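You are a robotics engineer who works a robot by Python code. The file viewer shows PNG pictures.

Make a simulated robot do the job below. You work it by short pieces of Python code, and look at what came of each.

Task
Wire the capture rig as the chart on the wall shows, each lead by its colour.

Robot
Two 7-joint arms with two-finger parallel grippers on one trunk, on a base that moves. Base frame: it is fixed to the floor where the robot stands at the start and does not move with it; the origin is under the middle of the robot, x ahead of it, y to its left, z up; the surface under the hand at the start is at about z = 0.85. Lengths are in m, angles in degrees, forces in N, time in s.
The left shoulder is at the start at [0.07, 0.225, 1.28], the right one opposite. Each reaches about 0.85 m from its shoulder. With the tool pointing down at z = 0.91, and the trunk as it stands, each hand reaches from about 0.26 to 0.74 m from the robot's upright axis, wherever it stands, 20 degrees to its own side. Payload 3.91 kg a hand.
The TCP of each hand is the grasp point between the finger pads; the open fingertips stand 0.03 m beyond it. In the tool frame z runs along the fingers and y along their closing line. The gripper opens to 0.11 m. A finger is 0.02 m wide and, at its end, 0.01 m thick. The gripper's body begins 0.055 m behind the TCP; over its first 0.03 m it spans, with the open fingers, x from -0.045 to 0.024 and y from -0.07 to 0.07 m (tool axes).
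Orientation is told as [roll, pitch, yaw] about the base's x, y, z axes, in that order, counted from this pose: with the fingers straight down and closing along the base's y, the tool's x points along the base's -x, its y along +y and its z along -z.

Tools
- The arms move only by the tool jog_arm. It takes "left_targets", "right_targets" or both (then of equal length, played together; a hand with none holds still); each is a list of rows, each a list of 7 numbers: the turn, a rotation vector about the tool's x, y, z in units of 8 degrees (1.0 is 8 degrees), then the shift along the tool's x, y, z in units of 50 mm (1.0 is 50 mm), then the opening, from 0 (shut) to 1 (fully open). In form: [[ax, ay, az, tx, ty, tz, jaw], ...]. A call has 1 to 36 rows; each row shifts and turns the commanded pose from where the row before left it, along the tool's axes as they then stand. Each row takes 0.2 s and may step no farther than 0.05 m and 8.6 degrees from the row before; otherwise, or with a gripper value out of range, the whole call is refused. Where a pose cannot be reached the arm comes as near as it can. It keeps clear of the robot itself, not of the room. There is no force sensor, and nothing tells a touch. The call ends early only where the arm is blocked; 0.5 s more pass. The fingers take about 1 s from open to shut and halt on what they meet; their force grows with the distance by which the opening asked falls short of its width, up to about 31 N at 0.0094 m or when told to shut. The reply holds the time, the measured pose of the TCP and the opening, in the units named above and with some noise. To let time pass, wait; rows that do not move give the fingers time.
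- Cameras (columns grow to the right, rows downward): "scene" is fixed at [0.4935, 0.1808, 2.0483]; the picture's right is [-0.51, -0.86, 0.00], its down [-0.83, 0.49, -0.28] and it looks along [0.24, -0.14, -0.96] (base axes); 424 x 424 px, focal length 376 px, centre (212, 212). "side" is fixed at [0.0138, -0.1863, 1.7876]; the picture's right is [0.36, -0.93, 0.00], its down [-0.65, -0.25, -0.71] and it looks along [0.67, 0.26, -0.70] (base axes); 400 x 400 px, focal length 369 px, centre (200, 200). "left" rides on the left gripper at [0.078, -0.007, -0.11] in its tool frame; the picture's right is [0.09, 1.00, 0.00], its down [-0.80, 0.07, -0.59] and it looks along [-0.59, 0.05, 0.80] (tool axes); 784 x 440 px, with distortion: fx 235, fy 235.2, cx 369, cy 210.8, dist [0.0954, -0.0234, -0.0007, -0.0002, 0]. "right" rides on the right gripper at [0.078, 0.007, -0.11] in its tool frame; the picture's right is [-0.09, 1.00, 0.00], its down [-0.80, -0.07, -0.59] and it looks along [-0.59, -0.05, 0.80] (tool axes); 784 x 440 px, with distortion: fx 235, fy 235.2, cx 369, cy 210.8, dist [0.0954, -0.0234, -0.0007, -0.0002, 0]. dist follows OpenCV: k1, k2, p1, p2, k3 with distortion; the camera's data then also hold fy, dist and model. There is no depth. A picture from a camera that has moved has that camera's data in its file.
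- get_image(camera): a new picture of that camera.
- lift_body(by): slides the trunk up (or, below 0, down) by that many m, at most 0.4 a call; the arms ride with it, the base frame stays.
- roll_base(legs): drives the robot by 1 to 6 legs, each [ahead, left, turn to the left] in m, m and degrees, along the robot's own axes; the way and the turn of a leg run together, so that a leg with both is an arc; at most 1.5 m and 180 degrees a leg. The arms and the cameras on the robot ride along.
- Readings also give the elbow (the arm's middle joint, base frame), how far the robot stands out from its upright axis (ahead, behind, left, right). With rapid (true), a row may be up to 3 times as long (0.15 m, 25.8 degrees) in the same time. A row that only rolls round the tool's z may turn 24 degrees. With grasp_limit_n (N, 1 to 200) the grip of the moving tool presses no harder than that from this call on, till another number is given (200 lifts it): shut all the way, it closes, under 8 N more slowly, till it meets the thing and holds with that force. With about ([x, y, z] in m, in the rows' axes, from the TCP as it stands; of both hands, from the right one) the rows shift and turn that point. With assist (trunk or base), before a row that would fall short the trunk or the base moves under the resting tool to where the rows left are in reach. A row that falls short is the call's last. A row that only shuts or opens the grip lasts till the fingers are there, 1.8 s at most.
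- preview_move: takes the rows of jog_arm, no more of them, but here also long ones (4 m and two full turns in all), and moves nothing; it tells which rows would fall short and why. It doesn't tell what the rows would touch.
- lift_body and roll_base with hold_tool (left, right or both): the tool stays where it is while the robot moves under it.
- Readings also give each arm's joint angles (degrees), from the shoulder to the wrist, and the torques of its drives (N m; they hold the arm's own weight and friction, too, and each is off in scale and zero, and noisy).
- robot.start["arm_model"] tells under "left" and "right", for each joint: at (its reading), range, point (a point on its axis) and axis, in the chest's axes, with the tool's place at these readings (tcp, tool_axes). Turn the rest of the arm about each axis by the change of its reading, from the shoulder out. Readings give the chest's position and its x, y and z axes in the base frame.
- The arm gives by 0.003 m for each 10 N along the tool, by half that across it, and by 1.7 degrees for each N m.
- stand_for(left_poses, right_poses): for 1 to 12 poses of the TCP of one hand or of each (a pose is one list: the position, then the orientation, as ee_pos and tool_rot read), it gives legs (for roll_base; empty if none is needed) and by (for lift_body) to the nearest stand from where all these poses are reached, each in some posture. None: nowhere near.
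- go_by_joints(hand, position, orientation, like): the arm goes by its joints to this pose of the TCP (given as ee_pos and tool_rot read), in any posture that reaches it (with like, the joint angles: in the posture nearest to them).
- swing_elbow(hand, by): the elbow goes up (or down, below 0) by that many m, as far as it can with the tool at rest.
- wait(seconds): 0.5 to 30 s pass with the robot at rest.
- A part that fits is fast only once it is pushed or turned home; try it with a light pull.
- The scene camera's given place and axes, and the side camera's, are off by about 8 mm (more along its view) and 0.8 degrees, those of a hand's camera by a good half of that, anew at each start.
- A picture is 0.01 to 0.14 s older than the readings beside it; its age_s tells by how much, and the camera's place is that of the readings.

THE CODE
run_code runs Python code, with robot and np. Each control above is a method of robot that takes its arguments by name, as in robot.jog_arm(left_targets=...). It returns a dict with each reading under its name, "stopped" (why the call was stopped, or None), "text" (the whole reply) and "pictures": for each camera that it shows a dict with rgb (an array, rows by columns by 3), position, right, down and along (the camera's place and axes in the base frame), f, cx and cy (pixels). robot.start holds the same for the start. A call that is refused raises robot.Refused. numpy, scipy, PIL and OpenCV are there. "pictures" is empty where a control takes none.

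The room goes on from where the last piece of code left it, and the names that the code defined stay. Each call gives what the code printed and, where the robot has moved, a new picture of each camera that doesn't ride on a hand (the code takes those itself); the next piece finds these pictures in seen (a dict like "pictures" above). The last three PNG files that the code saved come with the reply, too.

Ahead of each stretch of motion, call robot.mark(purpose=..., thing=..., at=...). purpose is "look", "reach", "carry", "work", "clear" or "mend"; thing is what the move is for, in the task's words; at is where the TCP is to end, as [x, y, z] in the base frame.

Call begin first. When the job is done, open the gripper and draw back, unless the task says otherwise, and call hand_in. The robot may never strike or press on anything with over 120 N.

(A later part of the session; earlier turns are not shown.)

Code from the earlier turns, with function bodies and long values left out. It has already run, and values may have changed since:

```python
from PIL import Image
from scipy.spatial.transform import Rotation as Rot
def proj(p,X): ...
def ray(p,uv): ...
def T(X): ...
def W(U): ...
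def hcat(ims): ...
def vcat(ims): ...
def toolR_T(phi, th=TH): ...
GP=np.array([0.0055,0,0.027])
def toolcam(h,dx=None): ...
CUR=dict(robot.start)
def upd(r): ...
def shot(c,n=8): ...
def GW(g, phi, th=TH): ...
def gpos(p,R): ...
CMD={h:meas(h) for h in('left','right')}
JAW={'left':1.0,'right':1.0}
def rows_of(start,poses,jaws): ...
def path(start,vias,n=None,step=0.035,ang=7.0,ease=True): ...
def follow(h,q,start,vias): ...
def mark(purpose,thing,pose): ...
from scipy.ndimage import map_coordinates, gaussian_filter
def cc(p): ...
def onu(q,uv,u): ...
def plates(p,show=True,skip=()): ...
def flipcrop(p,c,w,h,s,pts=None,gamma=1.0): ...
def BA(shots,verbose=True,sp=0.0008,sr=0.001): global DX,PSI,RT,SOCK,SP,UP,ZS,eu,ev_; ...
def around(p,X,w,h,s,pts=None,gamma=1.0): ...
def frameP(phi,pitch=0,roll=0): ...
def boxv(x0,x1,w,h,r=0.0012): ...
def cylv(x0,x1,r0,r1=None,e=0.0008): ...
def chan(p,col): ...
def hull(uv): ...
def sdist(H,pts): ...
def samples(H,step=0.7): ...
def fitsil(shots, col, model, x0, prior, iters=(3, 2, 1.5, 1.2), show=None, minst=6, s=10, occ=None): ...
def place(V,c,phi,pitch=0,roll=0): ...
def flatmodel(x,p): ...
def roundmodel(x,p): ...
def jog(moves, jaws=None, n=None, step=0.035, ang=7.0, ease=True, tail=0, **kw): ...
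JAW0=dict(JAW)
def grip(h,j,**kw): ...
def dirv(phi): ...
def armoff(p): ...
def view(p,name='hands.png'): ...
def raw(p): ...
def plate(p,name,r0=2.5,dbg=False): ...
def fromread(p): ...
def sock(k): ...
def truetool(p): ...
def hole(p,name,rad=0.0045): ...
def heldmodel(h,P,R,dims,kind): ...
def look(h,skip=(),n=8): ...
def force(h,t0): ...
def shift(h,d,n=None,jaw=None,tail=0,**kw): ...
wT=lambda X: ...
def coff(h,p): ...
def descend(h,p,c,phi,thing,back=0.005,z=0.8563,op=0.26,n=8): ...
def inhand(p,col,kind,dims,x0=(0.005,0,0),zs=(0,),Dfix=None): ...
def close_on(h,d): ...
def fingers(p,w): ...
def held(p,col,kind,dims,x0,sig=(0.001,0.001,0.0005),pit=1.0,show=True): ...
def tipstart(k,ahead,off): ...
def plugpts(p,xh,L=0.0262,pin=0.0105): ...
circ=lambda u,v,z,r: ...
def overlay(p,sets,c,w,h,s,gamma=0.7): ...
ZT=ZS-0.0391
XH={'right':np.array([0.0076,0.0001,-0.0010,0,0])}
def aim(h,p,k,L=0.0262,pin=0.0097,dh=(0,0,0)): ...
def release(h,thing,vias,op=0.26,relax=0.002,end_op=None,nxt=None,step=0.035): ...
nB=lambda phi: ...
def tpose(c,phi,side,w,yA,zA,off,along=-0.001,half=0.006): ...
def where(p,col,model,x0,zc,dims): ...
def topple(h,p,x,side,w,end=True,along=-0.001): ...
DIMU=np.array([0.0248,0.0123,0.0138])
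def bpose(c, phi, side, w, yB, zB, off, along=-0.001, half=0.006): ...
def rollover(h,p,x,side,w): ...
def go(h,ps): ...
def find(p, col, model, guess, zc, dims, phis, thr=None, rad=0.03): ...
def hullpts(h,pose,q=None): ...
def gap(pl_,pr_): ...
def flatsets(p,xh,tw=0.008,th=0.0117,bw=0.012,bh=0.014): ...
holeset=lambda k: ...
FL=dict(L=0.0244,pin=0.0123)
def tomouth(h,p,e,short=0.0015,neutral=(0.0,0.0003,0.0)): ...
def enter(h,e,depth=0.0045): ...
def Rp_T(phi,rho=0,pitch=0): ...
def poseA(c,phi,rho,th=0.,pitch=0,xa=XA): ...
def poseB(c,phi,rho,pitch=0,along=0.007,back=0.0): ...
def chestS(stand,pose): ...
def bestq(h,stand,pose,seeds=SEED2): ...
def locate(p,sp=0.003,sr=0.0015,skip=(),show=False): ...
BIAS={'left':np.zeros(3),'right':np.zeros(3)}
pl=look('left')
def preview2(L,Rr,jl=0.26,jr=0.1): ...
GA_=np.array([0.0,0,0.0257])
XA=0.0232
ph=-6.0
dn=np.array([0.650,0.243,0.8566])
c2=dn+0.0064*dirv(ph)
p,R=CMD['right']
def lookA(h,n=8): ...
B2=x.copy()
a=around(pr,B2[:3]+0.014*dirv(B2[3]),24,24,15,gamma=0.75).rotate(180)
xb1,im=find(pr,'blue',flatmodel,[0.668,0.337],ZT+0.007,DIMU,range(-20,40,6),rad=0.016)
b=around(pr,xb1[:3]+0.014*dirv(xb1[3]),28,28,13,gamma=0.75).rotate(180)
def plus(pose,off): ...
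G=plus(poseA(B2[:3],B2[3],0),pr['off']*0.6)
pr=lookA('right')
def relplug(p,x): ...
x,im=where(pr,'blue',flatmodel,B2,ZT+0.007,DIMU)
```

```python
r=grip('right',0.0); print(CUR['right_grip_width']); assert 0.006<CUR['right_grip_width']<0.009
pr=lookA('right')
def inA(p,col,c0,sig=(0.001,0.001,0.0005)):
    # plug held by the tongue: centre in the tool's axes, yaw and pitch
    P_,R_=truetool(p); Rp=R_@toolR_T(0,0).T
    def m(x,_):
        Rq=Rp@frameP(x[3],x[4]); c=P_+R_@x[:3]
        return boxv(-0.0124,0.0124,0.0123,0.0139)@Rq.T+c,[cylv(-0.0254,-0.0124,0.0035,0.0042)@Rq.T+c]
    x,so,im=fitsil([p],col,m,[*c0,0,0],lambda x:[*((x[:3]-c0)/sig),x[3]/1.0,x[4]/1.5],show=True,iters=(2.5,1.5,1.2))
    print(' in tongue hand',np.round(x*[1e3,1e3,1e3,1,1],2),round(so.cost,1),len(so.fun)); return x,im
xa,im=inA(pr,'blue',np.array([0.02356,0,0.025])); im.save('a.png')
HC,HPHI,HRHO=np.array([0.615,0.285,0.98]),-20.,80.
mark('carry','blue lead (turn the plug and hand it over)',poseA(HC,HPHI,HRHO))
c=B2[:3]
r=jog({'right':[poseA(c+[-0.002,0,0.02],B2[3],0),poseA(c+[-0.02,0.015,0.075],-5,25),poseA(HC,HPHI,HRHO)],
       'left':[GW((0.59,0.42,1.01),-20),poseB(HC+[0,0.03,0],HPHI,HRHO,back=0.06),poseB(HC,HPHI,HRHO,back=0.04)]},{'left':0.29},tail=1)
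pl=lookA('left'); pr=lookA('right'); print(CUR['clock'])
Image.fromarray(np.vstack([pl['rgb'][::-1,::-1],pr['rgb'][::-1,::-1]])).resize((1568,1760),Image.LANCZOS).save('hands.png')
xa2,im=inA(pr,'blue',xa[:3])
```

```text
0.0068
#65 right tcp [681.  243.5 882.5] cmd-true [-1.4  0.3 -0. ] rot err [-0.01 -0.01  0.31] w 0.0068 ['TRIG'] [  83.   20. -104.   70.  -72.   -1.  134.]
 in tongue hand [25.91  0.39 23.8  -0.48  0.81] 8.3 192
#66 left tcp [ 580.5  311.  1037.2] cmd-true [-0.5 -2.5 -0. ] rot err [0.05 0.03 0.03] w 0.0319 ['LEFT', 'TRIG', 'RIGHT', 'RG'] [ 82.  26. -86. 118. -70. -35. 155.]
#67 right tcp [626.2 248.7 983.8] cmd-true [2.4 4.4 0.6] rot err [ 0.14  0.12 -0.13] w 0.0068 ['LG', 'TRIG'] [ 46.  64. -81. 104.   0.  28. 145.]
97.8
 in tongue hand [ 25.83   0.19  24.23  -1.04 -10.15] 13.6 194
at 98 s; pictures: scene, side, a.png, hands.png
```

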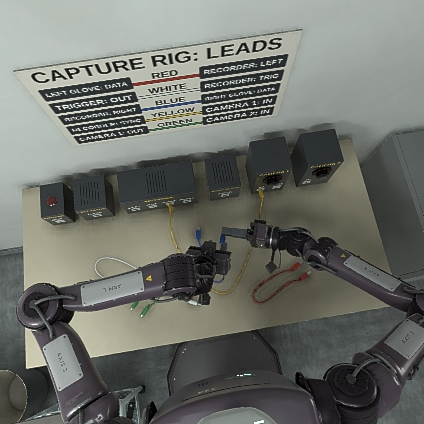

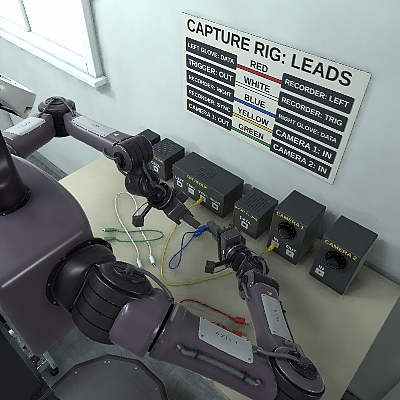

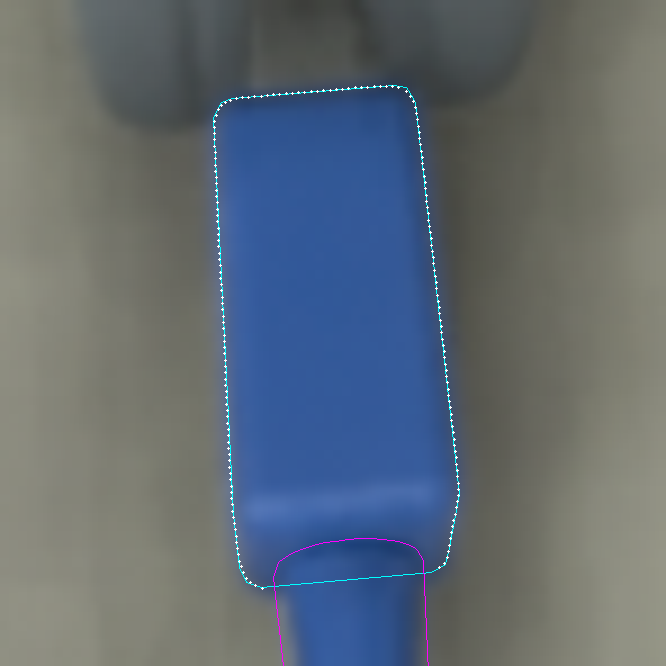

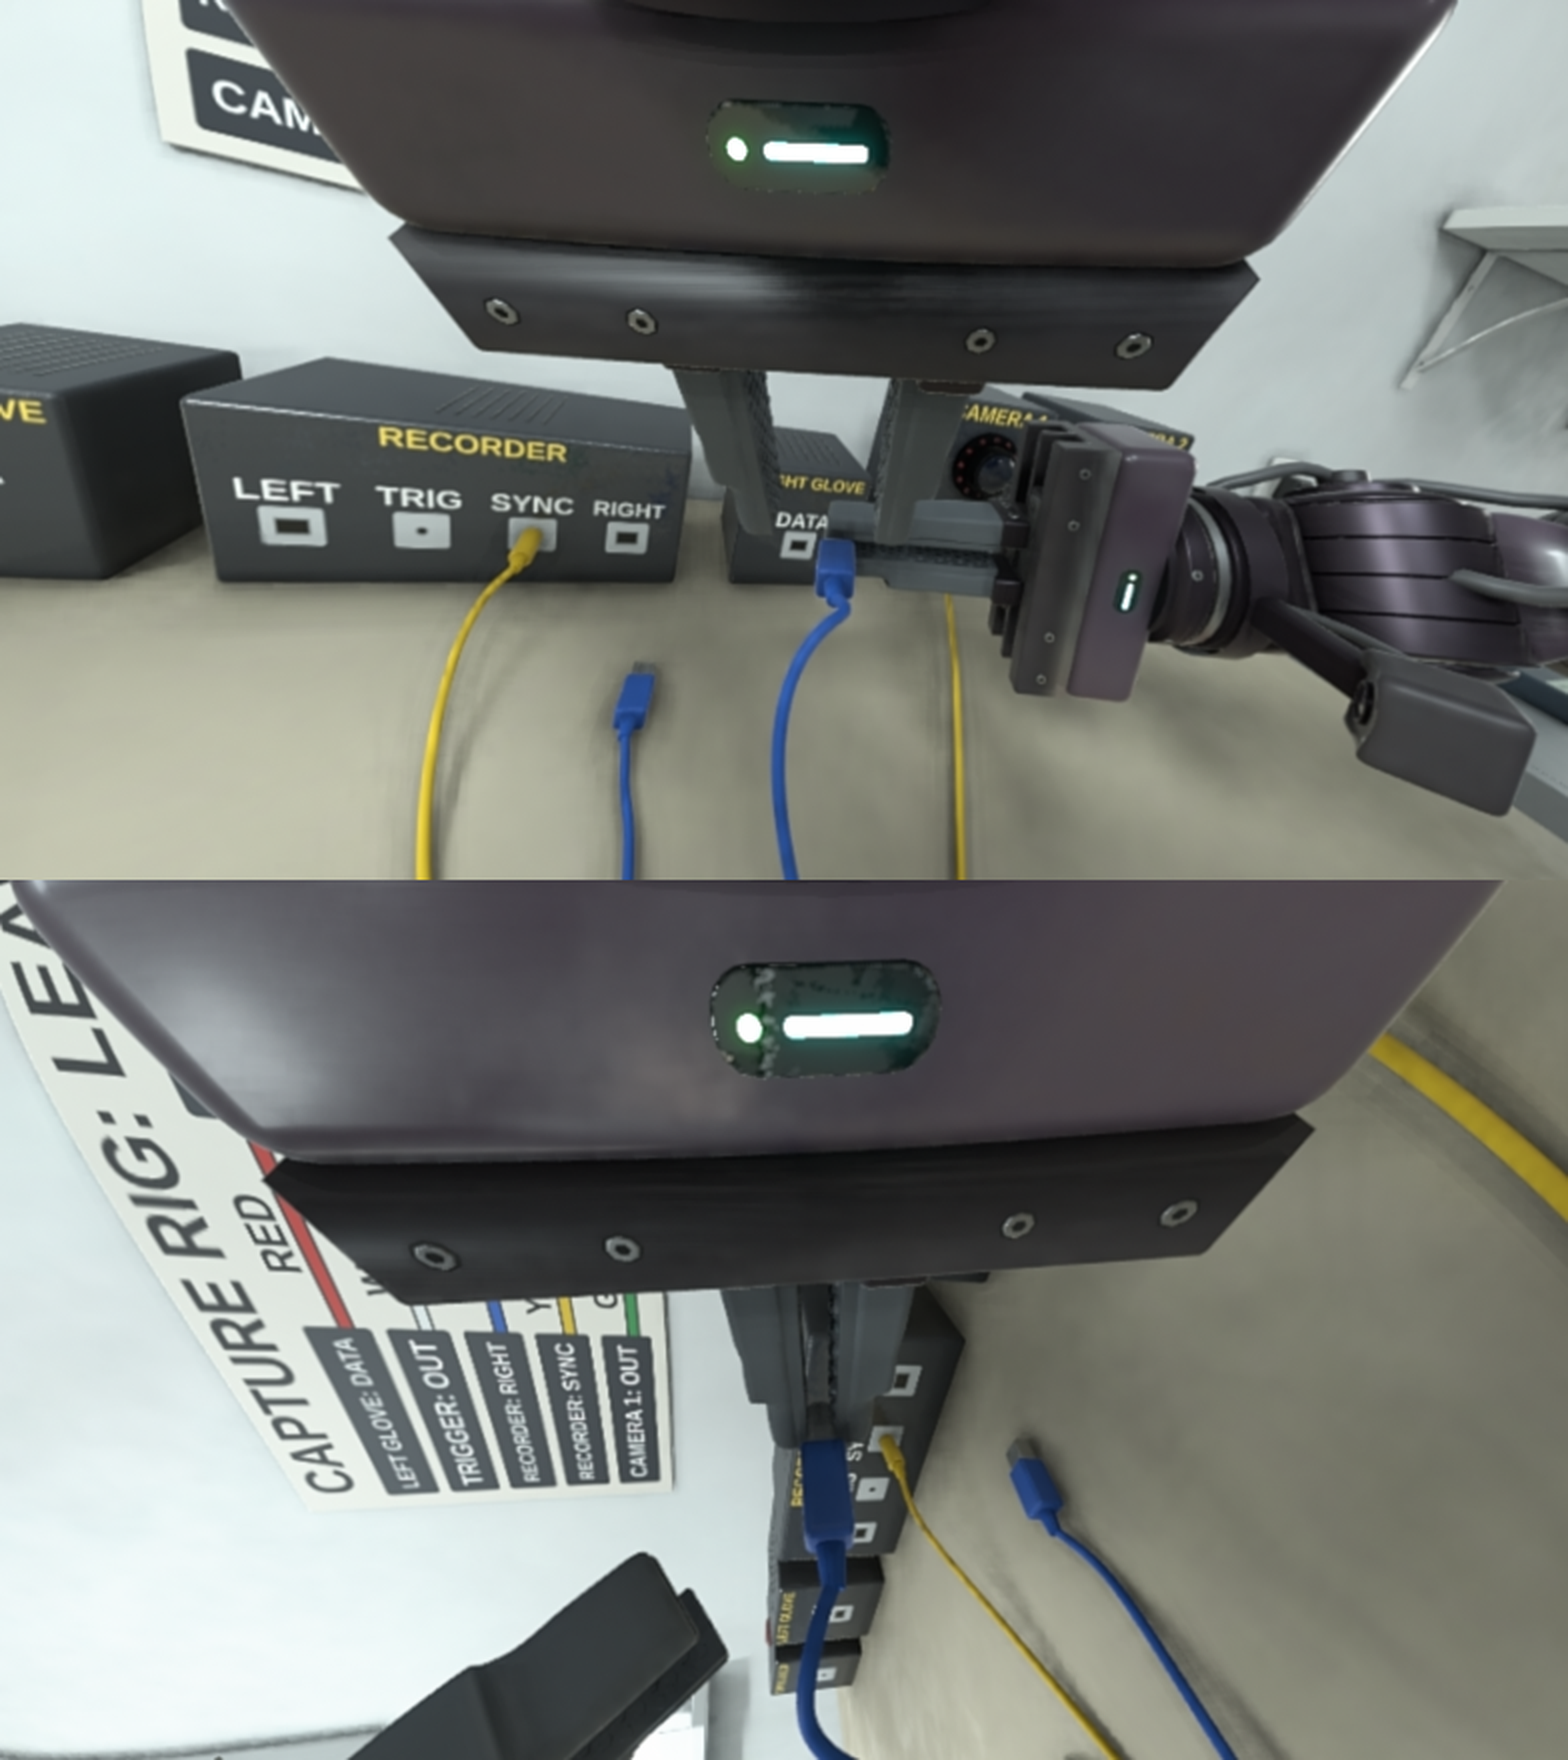

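```python
def fitHO(pl,pr,col,c0,phi,rho,show=True):
    # plug pose in table axes; the right camera may be off by x[6:9]
    def m(x,p):
        Rq=Rp_T(x[3],x[5],x[4]); c=x[:3]+(x[6:9] if p['cam']=='right' else 0)
        return W(boxv(-0.0124,0.0124,0.0123,0.0139)@Rq.T+c),[W(cylv(-0.0254,-0.0124,0.0035,0.0042)@Rq.T+c)]
    x0=np.r_[c0,phi,0.001,rho,1e-4,1e-4,1e-4]
    x,so,im=fitsil([pl,pr],col,m,x0,lambda x:[*(x[6:9]/0.0012),(x[5]-rho)/1.0,x[4]/2.0],show=show,iters=(4,3,2,1.5,1.2))
    print(' plug',np.round(x[:3]*1e3,1),'phi %.1f pitch %.1f rho %.1f'%tuple(x[3:6]),'cam off',np.round(x[6:]*1e3,1),round(so.cost,1),len(so.fun)); return x,im
P_,R_=truetool(pr); c0=T(P_+R_@xa2[:3]); print(c0)
xo,im=fitHO(pl,pr,'blue',c0,HPHI,HRHO); im=im.resize((im.width*2,im.height*2),Image.BICUBIC); im.save('a.png')
```

```text
[0.6102 0.28   0.9799]
 plug [600.  288.3 987.5] phi -6.2 pitch -3.5 rho 80.7 cam off [10.2 -8.3 -7.6] 36.8 261
at 98 s; pictures: a.png
```

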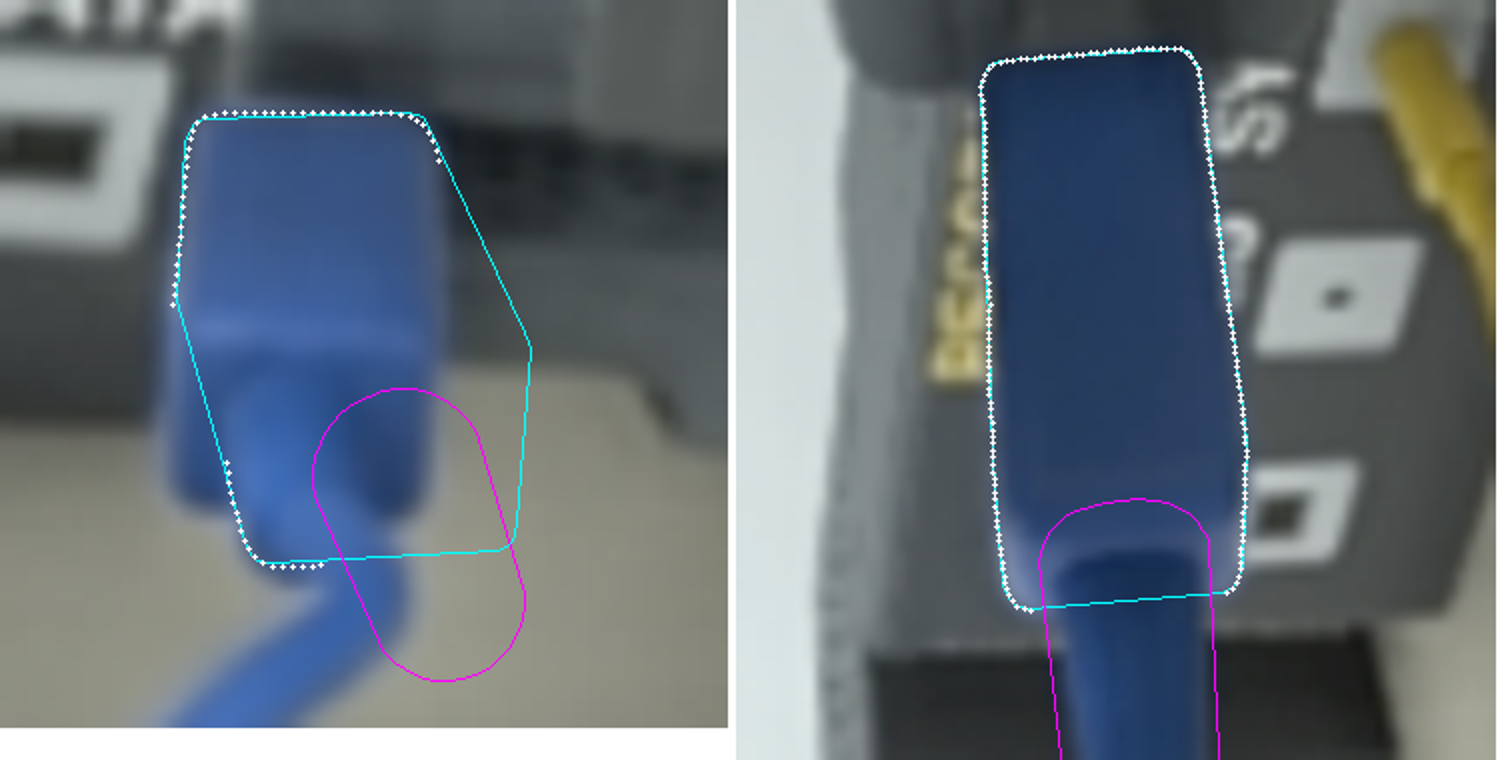

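```python
def coarse(p,col,V,rng_=12):
    q=cc(p); ch=chan(p,col); P,n=samples(hull(proj(q,V)),1.0); best=(-1e9,None)
    for dx in np.arange(-rng_,rng_+.1,1.0):
        for dy in np.arange(-rng_,rng_+.1,1.0):
            Q=P+[dx,dy]; s=(map_coordinates(ch,(Q-1.5*n).T[::-1],order=1)-map_coordinates(ch,(Q+1.5*n).T[::-1],order=1)).mean()
            if s>best[0]: best=(s,np.array([dx,dy]))
    c=V.mean(0); u=proj(q,c)[0]; d=np.linalg.norm(c-q['position'])
    return T(q['position']+ray(q,u+best[1])[0]*d-c)
def fitHO(pl,pr,col,c0,phi,rho,show=True,so_=0.002):
    V=W(boxv(-0.0124,0.0124,0.0123,0.0139)@Rp_T(phi,rho).T+c0); dl=coarse(pl,col,V); dr=coarse(pr,col,V)
    def m(x,p):
        Rq=Rp_T(x[3],x[5],x[4]); c=x[:3]+(x[6:9] if p['cam']=='right' else 0)
        return W(boxv(-0.0124,0.0124,0.0123,0.0139)@Rq.T+c),[W(cylv(-0.0254,-0.0124,0.0035,0.0042)@Rq.T+c)]
    x0=np.r_[c0+dl,phi,0.001,rho,dr-dl+1e-5]
    x,so,im=fitsil([pl,pr],col,m,x0,lambda x:[*(x[6:9]/so_),(x[5]-rho)/1.0,x[4]/2.0],show=show,iters=(2.5,2,1.5,1.2))
    print(' plug',np.round(x[:3]*1e3,1),'phi %.1f pitch %.1f rho %.1f'%tuple(x[3:6]),'cam off',np.round(x[6:]*1e3,1),round(so.cost,1),len(so.fun)); return x,im
xo,im=fitHO(pl,pr,'blue',c0,HPHI,HRHO); im=im.resize((im.width*2,im.height*2),Image.BICUBIC); im.save('a.png')
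locate(pr,show=True); locate(pl,show=True)
```

```text
plug [609.9 286.2 982. ] phi -18.1 pitch -1.6 rho 79.6 cam off [ 0.1 -6.3 -2.1] 20.1 302
['LG', 'TRIG'] [ 1.9 -0.1 -1.1  0.1 -0.1  0.9 -1.2 -0.   0.6  1.4]
['LEFT', 'TRIG', 'RIGHT', 'RG'] [-0.7 -0.7  0.6  0.7  1.3 -0.3 -1.2  0.5  0.7  0.1 -0.2 -0.3 -0.5 -1.7]
at 98 s; pictures: a.png
```

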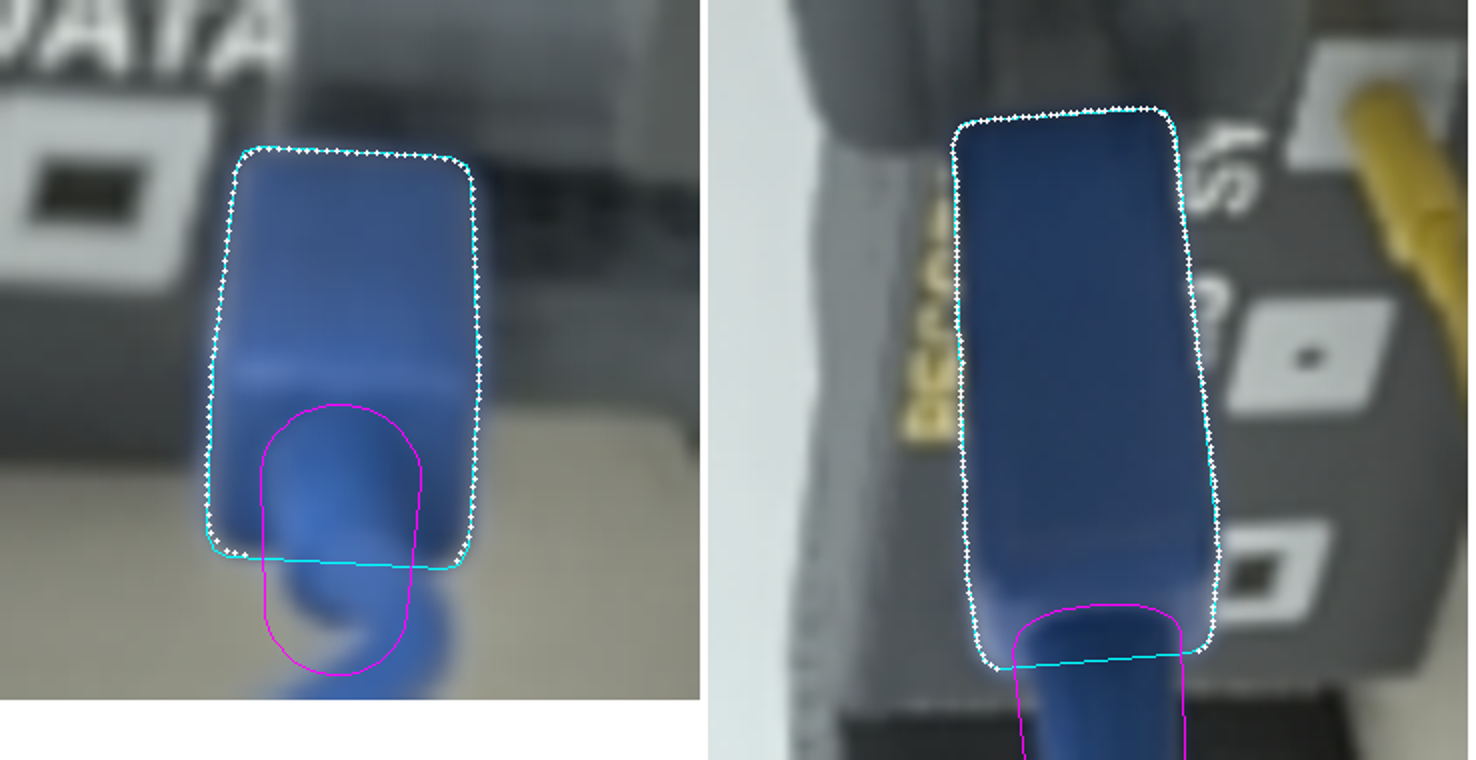

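```python
pl=lookA('left'); pr=shot('right'); sc=shot('scene')
a=Image.fromarray(pl['rgb'][::-1,::-1]); b=Image.fromarray(pr['rgb'][::-1,::-1])
vcat([a,b]).resize((1176,1320),Image.LANCZOS).save('hands.png')
Image.fromarray(sc['rgb']).resize((1060,1060),Image.LANCZOS).save('scene.png')
print(np.round(xo*[1e3,1e3,1e3,1,1,1,1e3,1e3,1e3],1)); print(XA,GA_)
print(np.round(T(CMD['left'][0])*1e3,1), np.round(T(poseB(xo[:3],xo[3],xo[5],xo[4])[0])*1e3,1))
```

```text
#68 left tcp [ 580.4  310.9 1037. ] cmd-true [-0.4 -2.5  0.1] rot err [0.06 0.02 0.02] w 0.0319 ['LEFT', 'TRIG', 'RIGHT', 'RG'] [ 82.  26. -86. 118. -70. -35. 155.]
[609.9 286.2 982.  -18.1  -1.6  79.6   0.1  -6.3  -2.1]
0.0232 [0.     0.     0.0257]
[ 580.   308.5 1037.2] [ 594.9  295.9 1007.4]
at 98 s; pictures: hands.png, scene.png
```

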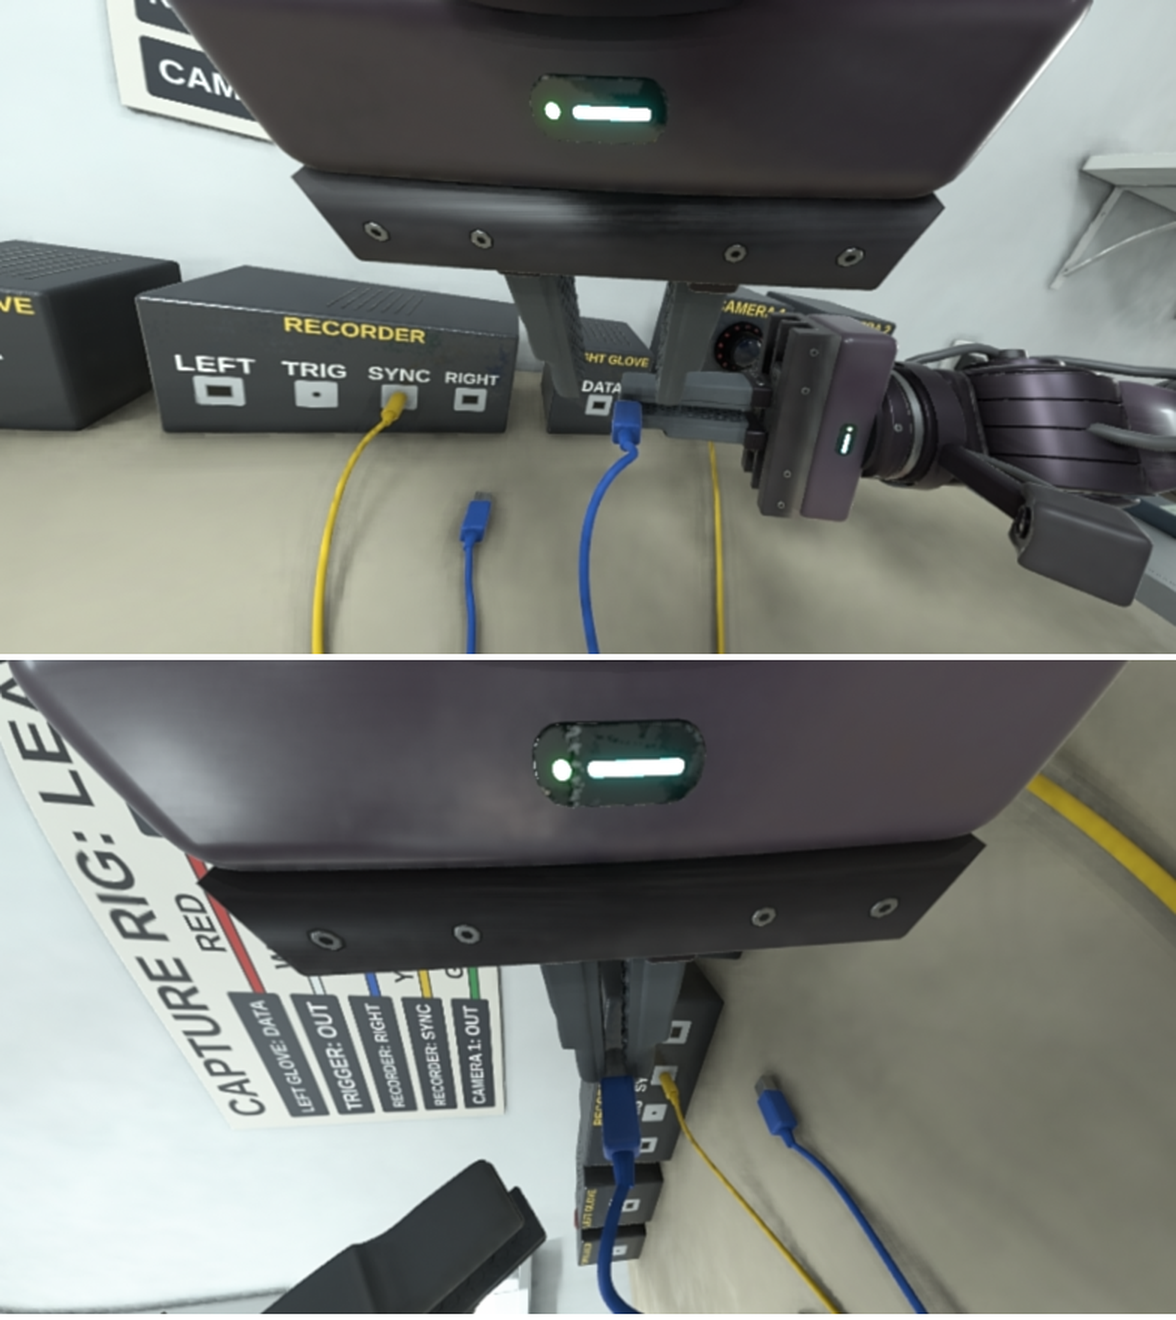

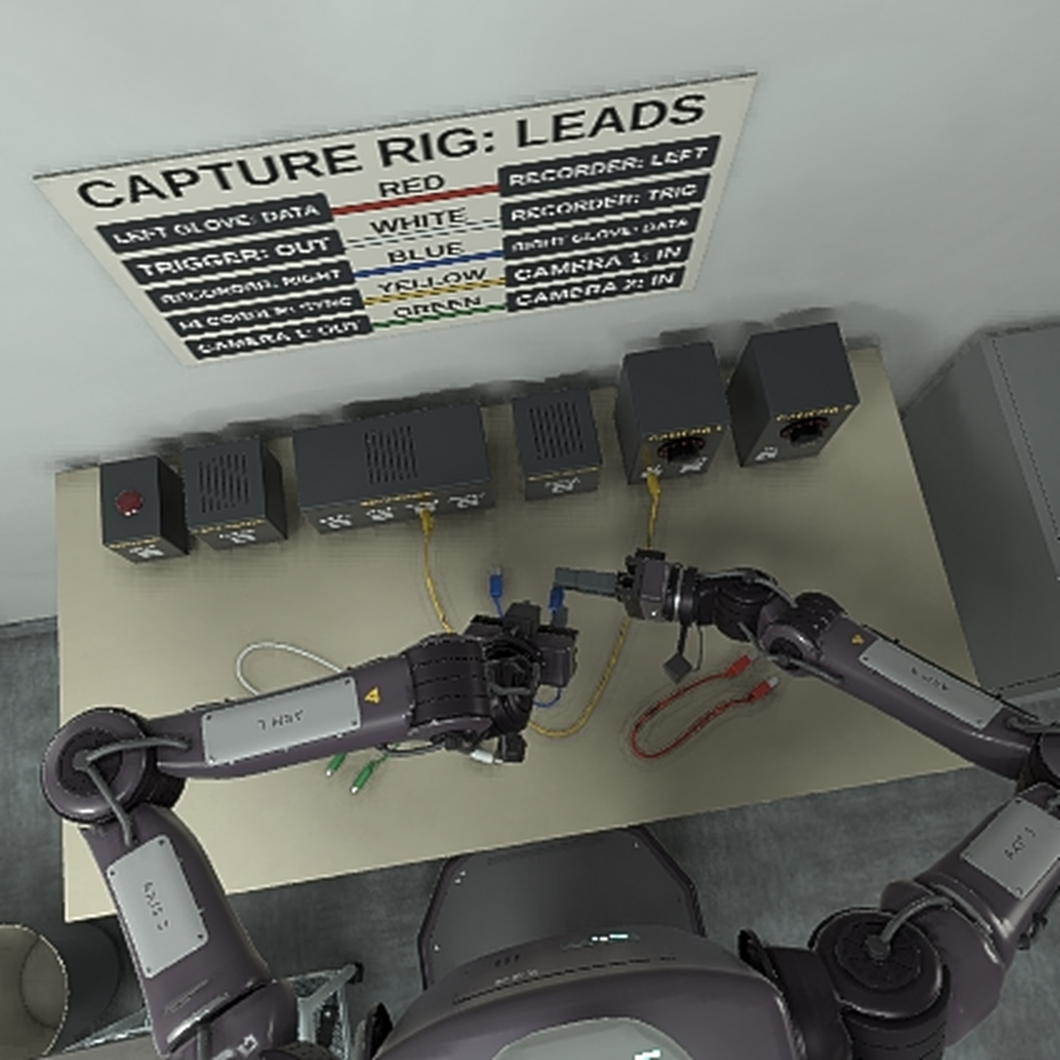

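```python
PB=plus(poseB(xo[:3],xo[3],xo[5],-1.0),pl['off']*0.7)
print(gap(PB,CMD['right']))
mark('reach','blue plug (hand-over)',PB)
PB1=plus(poseB(xo[:3],xo[3],xo[5],-1.0,back=0.018),pl['off']*0.7)
jog({'left':[PB1,PB]},n=6)
pl=lookA('left'); pr=shot('right')
x2,im=fitHO(pl,pr,'blue',xo[:3],xo[3],xo[5])
P_,R_=truetool(pl); Rp=R_@toolR_T(0).T
print('plug from left grasp point',np.round(Rp.T@(W(x2[:3])-(P_+R_@GP))*1e3,2))
vcat([im,hcat([around(pl,W(x2[:3]),70,70,5),around(pr,W(x2[:3]),70,70,5)])]).save('hands.png')
```

```text
0.010385108572987887
#71 left tcp [ 594.6  298.1 1006.6] cmd-true [-0.2 -3.8  0.7] rot err [-0.21 -0.11 -0.15] w 0.0319 ['LEFT', 'TRIG', 'RIGHT'] [ 79.  24. -89. 112. -65. -38. 151.]
 plug [610.5 285.4 980.1] phi -18.5 pitch -0.5 rho 80.0 cam off [ 3.3  2.4 -0.8] 15.0 242
plug from left grasp point [ 8.62 -2.16 -1.71]
at 100 s; pictures: scene, side, hands.png
```

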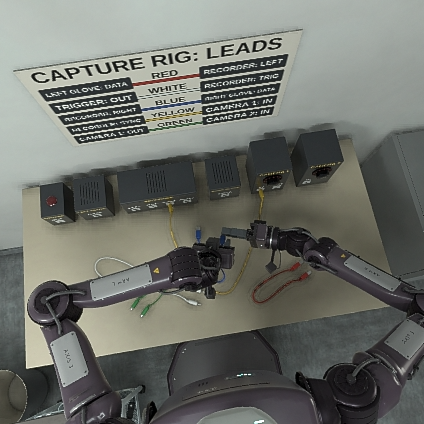

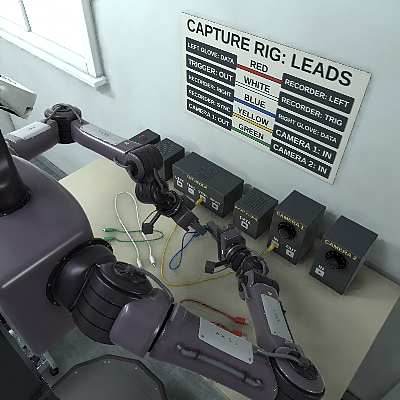

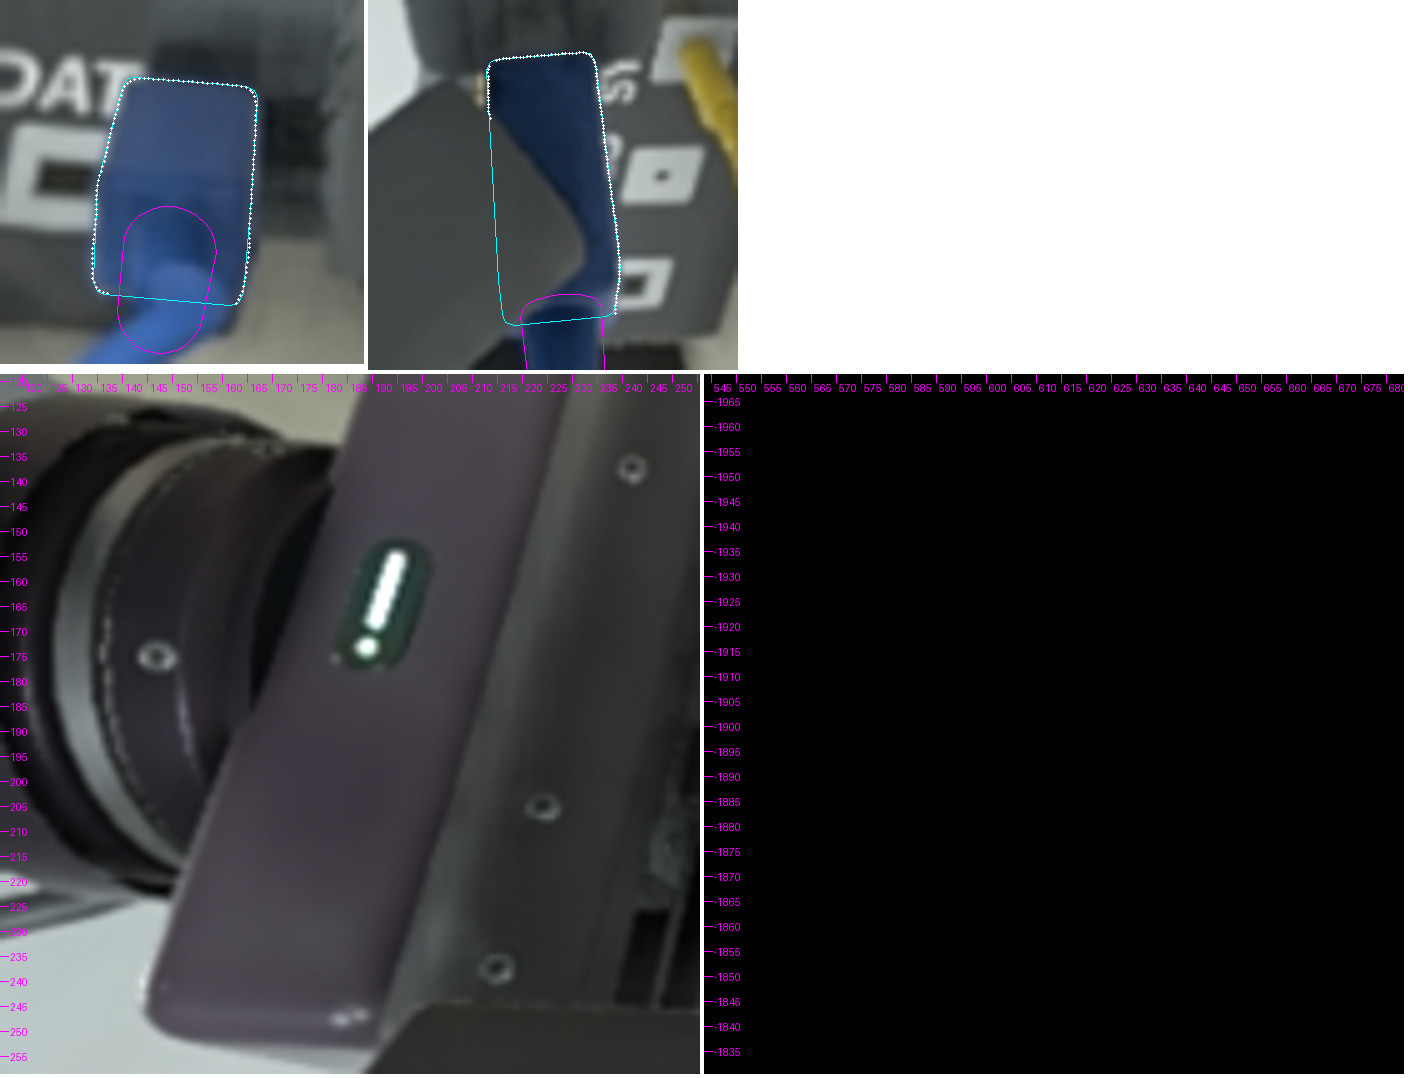

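```python
hcat([around(pl,x2[:3],70,70,5,None,0.8),around(pr,x2[:3],70,70,5,None,0.8)]).save('hands.png')
```

```text
at 100 s; pictures: hands.png
```

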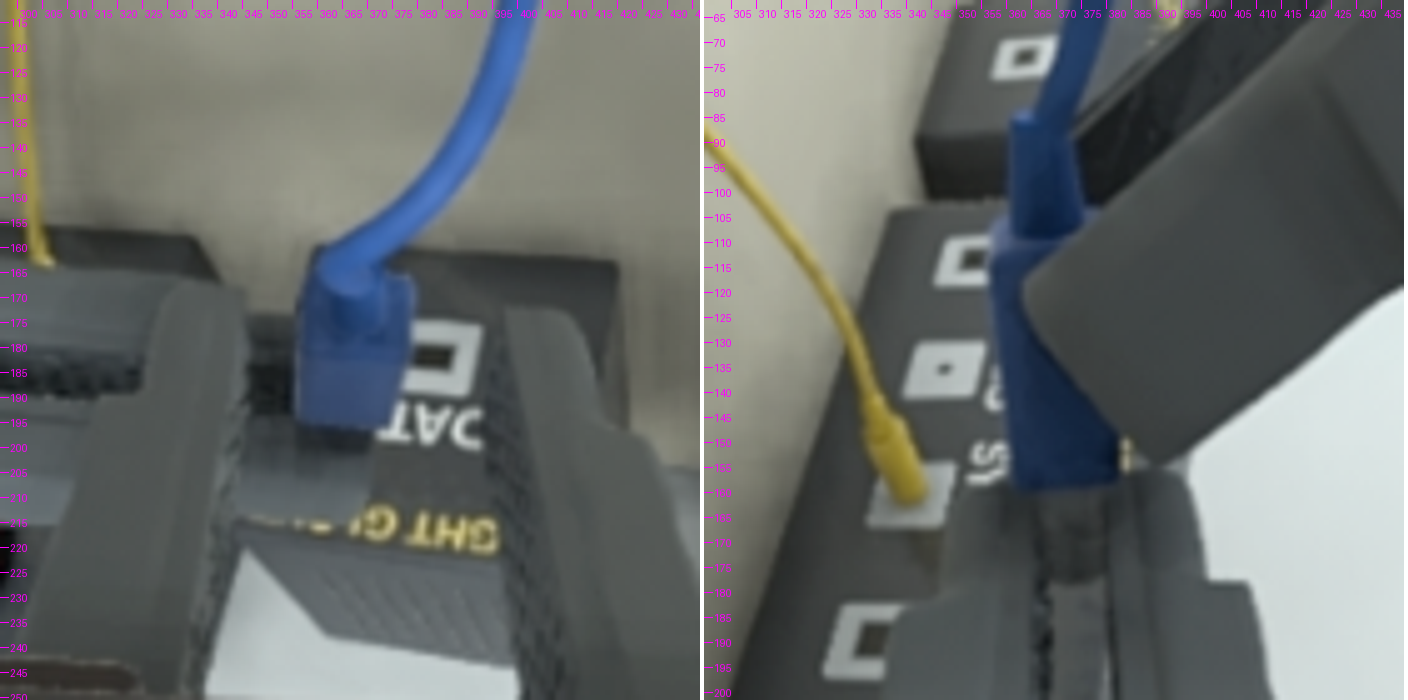

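```python
d=T(Rp@np.array([0.0013,-0.0022,-0.0015])); print(np.round(d*1e3,2))
mark('reach','blue plug (hand-over)',plus(CMD['left'],W(d)))
close_on('left',d)
pl=lookA('left'); pr=shot('right')
x2,im=fitHO(pl,pr,'blue',x2[:3],x2[3],x2[5])
P_,R_=truetool(pl); Rp=R_@toolR_T(0).T
print('plug from left grasp point',np.round(Rp.T@(W(x2[:3])-(P_+R_@GP))*1e3,2), CUR['left_grip_width'],CUR['right_grip_width'])
vcat([im,hcat([around(pl,x2[:3],70,70,5,None,0.8),around(pr,x2[:3],70,70,5,None,0.8)])]).save('hands.png')
```

```text
[ 0.45 -2.72 -1.1 ]
#73 left tcp [ 595.5  295.4 1005.7] cmd-true [-0.7 -3.8  0.5] rot err [-0.18 -0.09 -0.12] w 0.014 ['LEFT', 'TRIG', 'RIGHT'] [ 79.  23. -89. 111. -65. -38. 151.]
 plug [611.4 285.3 979.8] phi -17.7 pitch -0.4 rho 79.4 cam off [ 2.9  2.9 -0.6] 18.6 242
plug from left grasp point [ 7.72  0.16 -0.69] 0.014 0.0068
at 101 s; pictures: scene, side, hands.png
```

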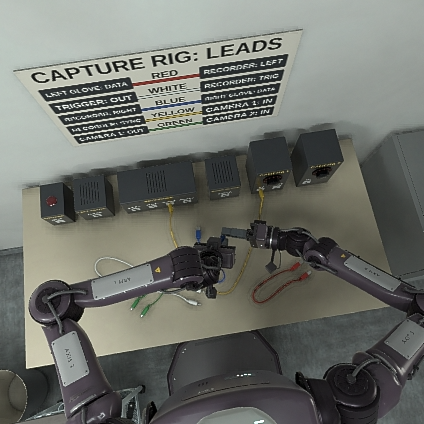

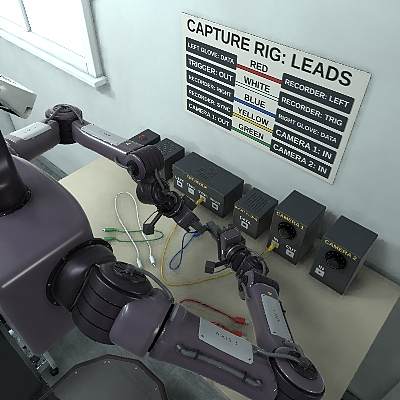

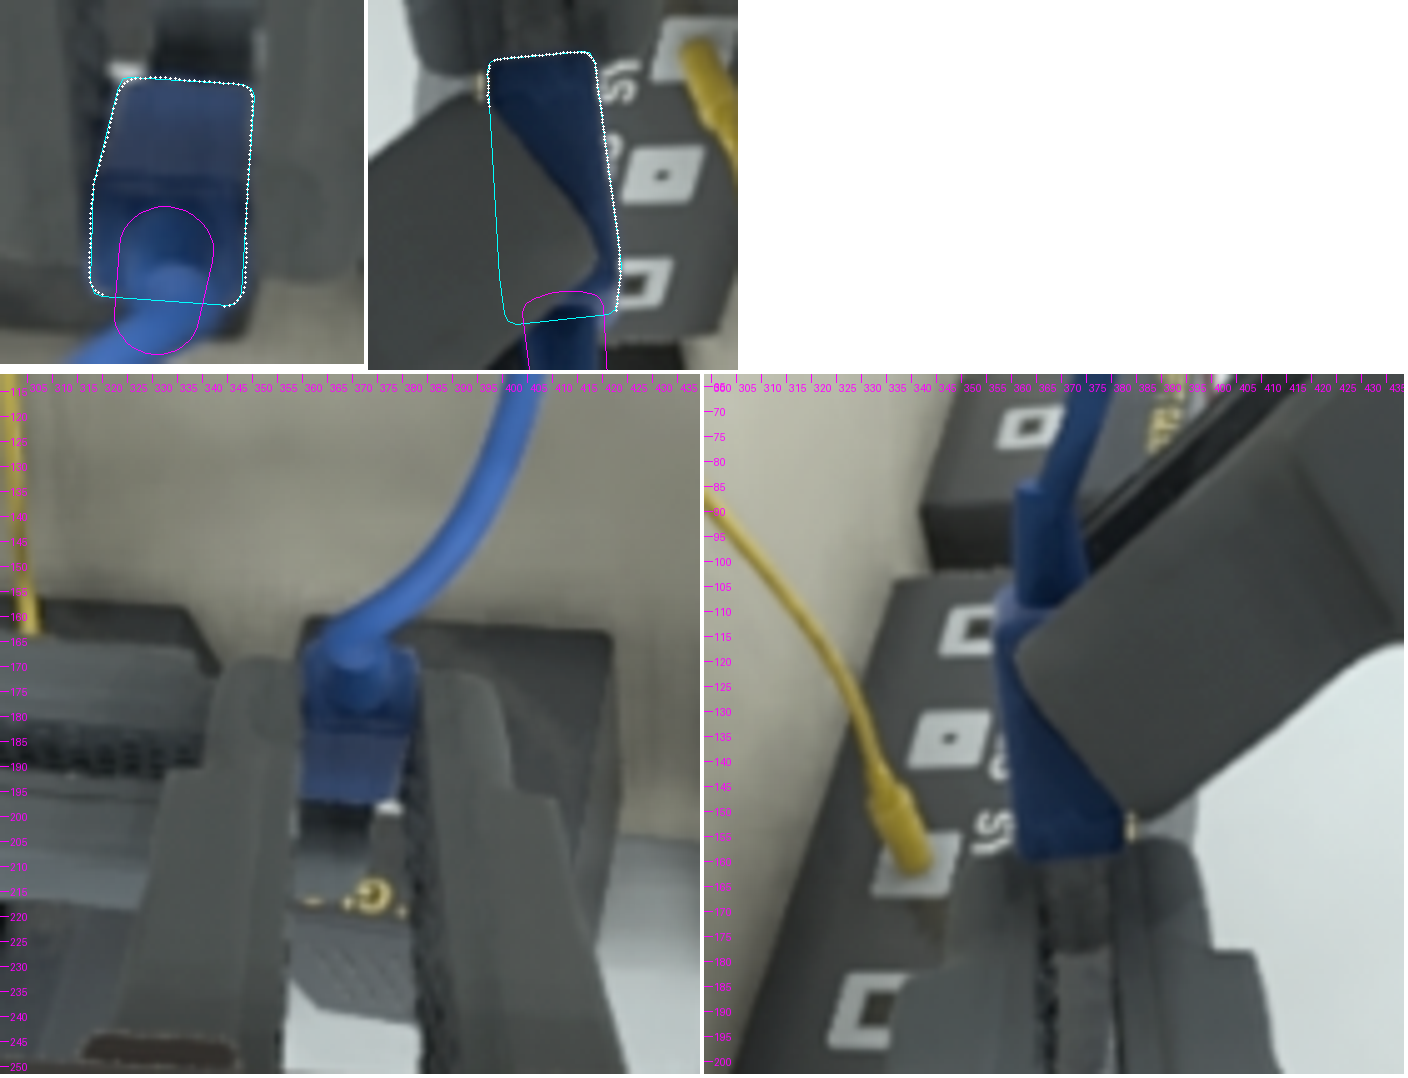

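```python
XH['left']=np.array([0.0077,0.0002,-0.0007,0,0.5])
def standoff(h,k,d=0.015,L=0.0244,pin=0.0123,xh=None):
    xh=XH[h] if xh is None else xh
    Rq=frameP(0,-xh[4]); g=sock(k)-[d+pin+L/2,0,0]-Rq@xh[:3]
    return GW(g,-xh[3],35-xh[4])
SL=standoff('left','RG'); SLin=standoff('left','RG',-0.0123)
print(gpos(*SL))
def camat(h,pose):
    tc=toolcam(h); q=dict(tc); P_,R_=pose
    q['position']=P_+R_@tc['position']
    for k in('right','down','along'): q[k]=R_@tc[k]
    return q
print(toolcam('right').keys())
for c,phi,rho in[((0.63,0.12,0.99),-20,60),((0.63,0.12,0.98),-20,80),((0.64,0.14,0.98),-10,60),((0.64,0.15,0.97),0,60)]:
    PA=poseA(c,phi,rho); q=dict(cc(pr)); q.update(camat('right',PA))
    print(c,phi,rho,'gap',round(gap(SL,PA),3),round(gap(SLin,PA),3),'cam',np.round(T(q['position']),3),'uv',np.round(proj(q,W([sock('RG'),sock('RG')-[0.03,0,0]]))), 'tips',np.round(proj(q,PA[0]+PA[1][:,2]*0.03)))
    print(follow('right',np.array(CUR['right_joint angles']),CMD['right'],[PA])[0])
print(follow('left',np.array(CUR['left_joint angles']),CMD['left'],[SL,SLin]))
```

```text
(array([0.7307, 0.2457, 0.8897]), np.float64(1.4484200223065857e-16), np.float64(34.500000000000014), np.float64(0.0))
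dict_keys(['position', 'right', 'down', 'along', 'f', 'cx', 'cy', 'fy', 'dist', 'model', 'age_s', 'rgb', 'f32', 'cam', 't', 'id', 'ee', 'rot', 'w', 'pl', 'fix'])
(0.63, 0.12, 0.99) -20 60 gap 0.049 0.053 cam [0.55  0.033 1.058] uv [[375. 154.]
 [369. 137.]] tips [[374. 171.]]
[26]
(0.63, 0.12, 0.98) -20 80 gap 0.057 0.06 cam [0.544 0.017 1.007] uv [[335. 162.]
 [328. 145.]] tips [[374. 171.]]
[24]
(0.64, 0.14, 0.98) -10 60 gap 0.026 0.026 cam [0.576 0.04  1.048] uv [[368. 182.]
 [363. 163.]] tips [[374. 171.]]
[27]
(0.64, 0.15, 0.97) 0 60 gap 0.012 0.012 cam [0.595 0.04  1.038] uv [[363. 208.]
 [361. 189.]] tips [[374. 171.]]
[28]
([15, 12], [array([ 76.3938,  -7.6802, -99.5173,  58.1363, -58.4692, -37.9011, 147.5877]), array([  78.0024,  -10.9568, -102.7254,   49.9909,  -55.3503,  -31.8458,  144.7843])])
at 101 s; pictures: none, as the robot has not moved
```

```python
def letgoA(h,op=0.2,back=0.045):
    p,R=CMD[h]; P1=(p-R[:,2]*back,R); mark('clear','blue plug (hand-over)' if COL=='blue' else 'red plug (hand-over)',P1)
    grip(h,op)
    assert CUR[h+'_grip_width']>op*0.11-0.004
    return P1
COL='blue'
P1=letgoA('right')
PA=poseA((0.63,0.12,1.0),-20,80)
# both hands together: the right draws off first, the left follows three rows later
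def both(L,Rr,dl=0,dr=0,jl=None,jr=None,nl=None,nr=None):
    PL=path(CMD['left'],L,nl) if L else []; PR=path(CMD['right'],Rr,nr) if Rr else []
    PL=[CMD['left']]*dl+PL; PR=[CMD['right']]*dr+PR; m=max(len(PL),len(PR))
    PL+=[PL[-1] if PL else CMD['left']]*(m-len(PL)); PR+=[PR[-1] if PR else CMD['right']]*(m-len(PR))
    return PL,PR
def runboth(PL,PR,jl=None,jr=None):
    m=len(PL); js={}
    for h,j in(('left',jl),('right',jr)):
        j=JAW[h] if j is None else j; js[h]=[j(i,m) if callable(j) else j for i in range(m)]
    args=dict(left_targets=rows_of(CMD['left'],PL,js['left']),right_targets=rows_of(CMD['right'],PR,js['right']))
    pv=robot.preview_move(**args)
    if 'fall short:' in pv['text'] and not all(str(pv.get(h+' hand would fall short','')).lower().startswith('no') for h in js): raise RuntimeError(pv['text'])
    r=upd(robot.jog_arm(**args))
    for h,P in(('left',PL),('right',PR)): CMD[h]=P[-1]; JAW[h]=JAW0[h]=js[h][-1]
    return r
g0=gpos(*SL)[0]
PL,PR=both([GW(g0+[-0.05,0.012,0.035],-5,35),GW(g0+[-0.015,0,0.002],0,34.5),SL],[P1,PA],dl=3,nl=11,nr=7)
print([round(gap(a,b),3) for a,b in zip(PL,PR)])
mark('carry','blue plug to RIGHT GLOVE: DATA',SL)
runboth(PL,PR)
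pl=look('left'); pr=lookA('right')
xh,im=held(pl,'blue','flat',(0.0248,0.0139,0.0123),np.array([0.0077,0.0003,-0.0007]),sig=(0.0005,0.001,0.0005))
e=aim('left',pl,'RG',**FL)
S=[*flatsets(pl,XH['left'],0.0117,0.008,0.014,0.012),holeset('RG')]
hcat([im,overlay(pl,S,W(sock('RG')-[0.02,0,0]),35,40,8),overlay(pr,S,W(sock('RG')-[0.02,0,0]),25,40,8)]).save('hands.png')
```

```text
[np.float64(0.007), np.float64(0.007), np.float64(0.034), np.float64(0.062), np.float64(0.086), np.float64(0.093), np.float64(0.092), np.float64(0.081), np.float64(0.075), np.float64(0.069), np.float64(0.063), np.float64(0.058), np.float64(0.059), np.float64(0.06)]
#75 left true g [730.82 248.45 890.77] phi -0.19 th 34.49 roll 0.10 | cam-true [-0.37 -0.18  0.98] | cmd-true [-0.08 -2.7  -1.07] | w 0.014 ['LEFT', 'TRIG', 'RIGHT', 'C1OUT']
#76 right tcp [ 644.3   89.2 1002.1] cmd-true [-0.7 -1.1  2.4] rot err [0.05 0.   0.14] w 0.0218 ['LG'] [ 46.  77. -78.  93.   0.  51. 149.]
 held [ 7.66  0.07 -0.71  0.4   0.73 13.87] 5.51 58
   tip->hole [14.92 -2.6  -1.07]  front->plate 27.22
at 105 s; pictures: scene, side, hands.png
```

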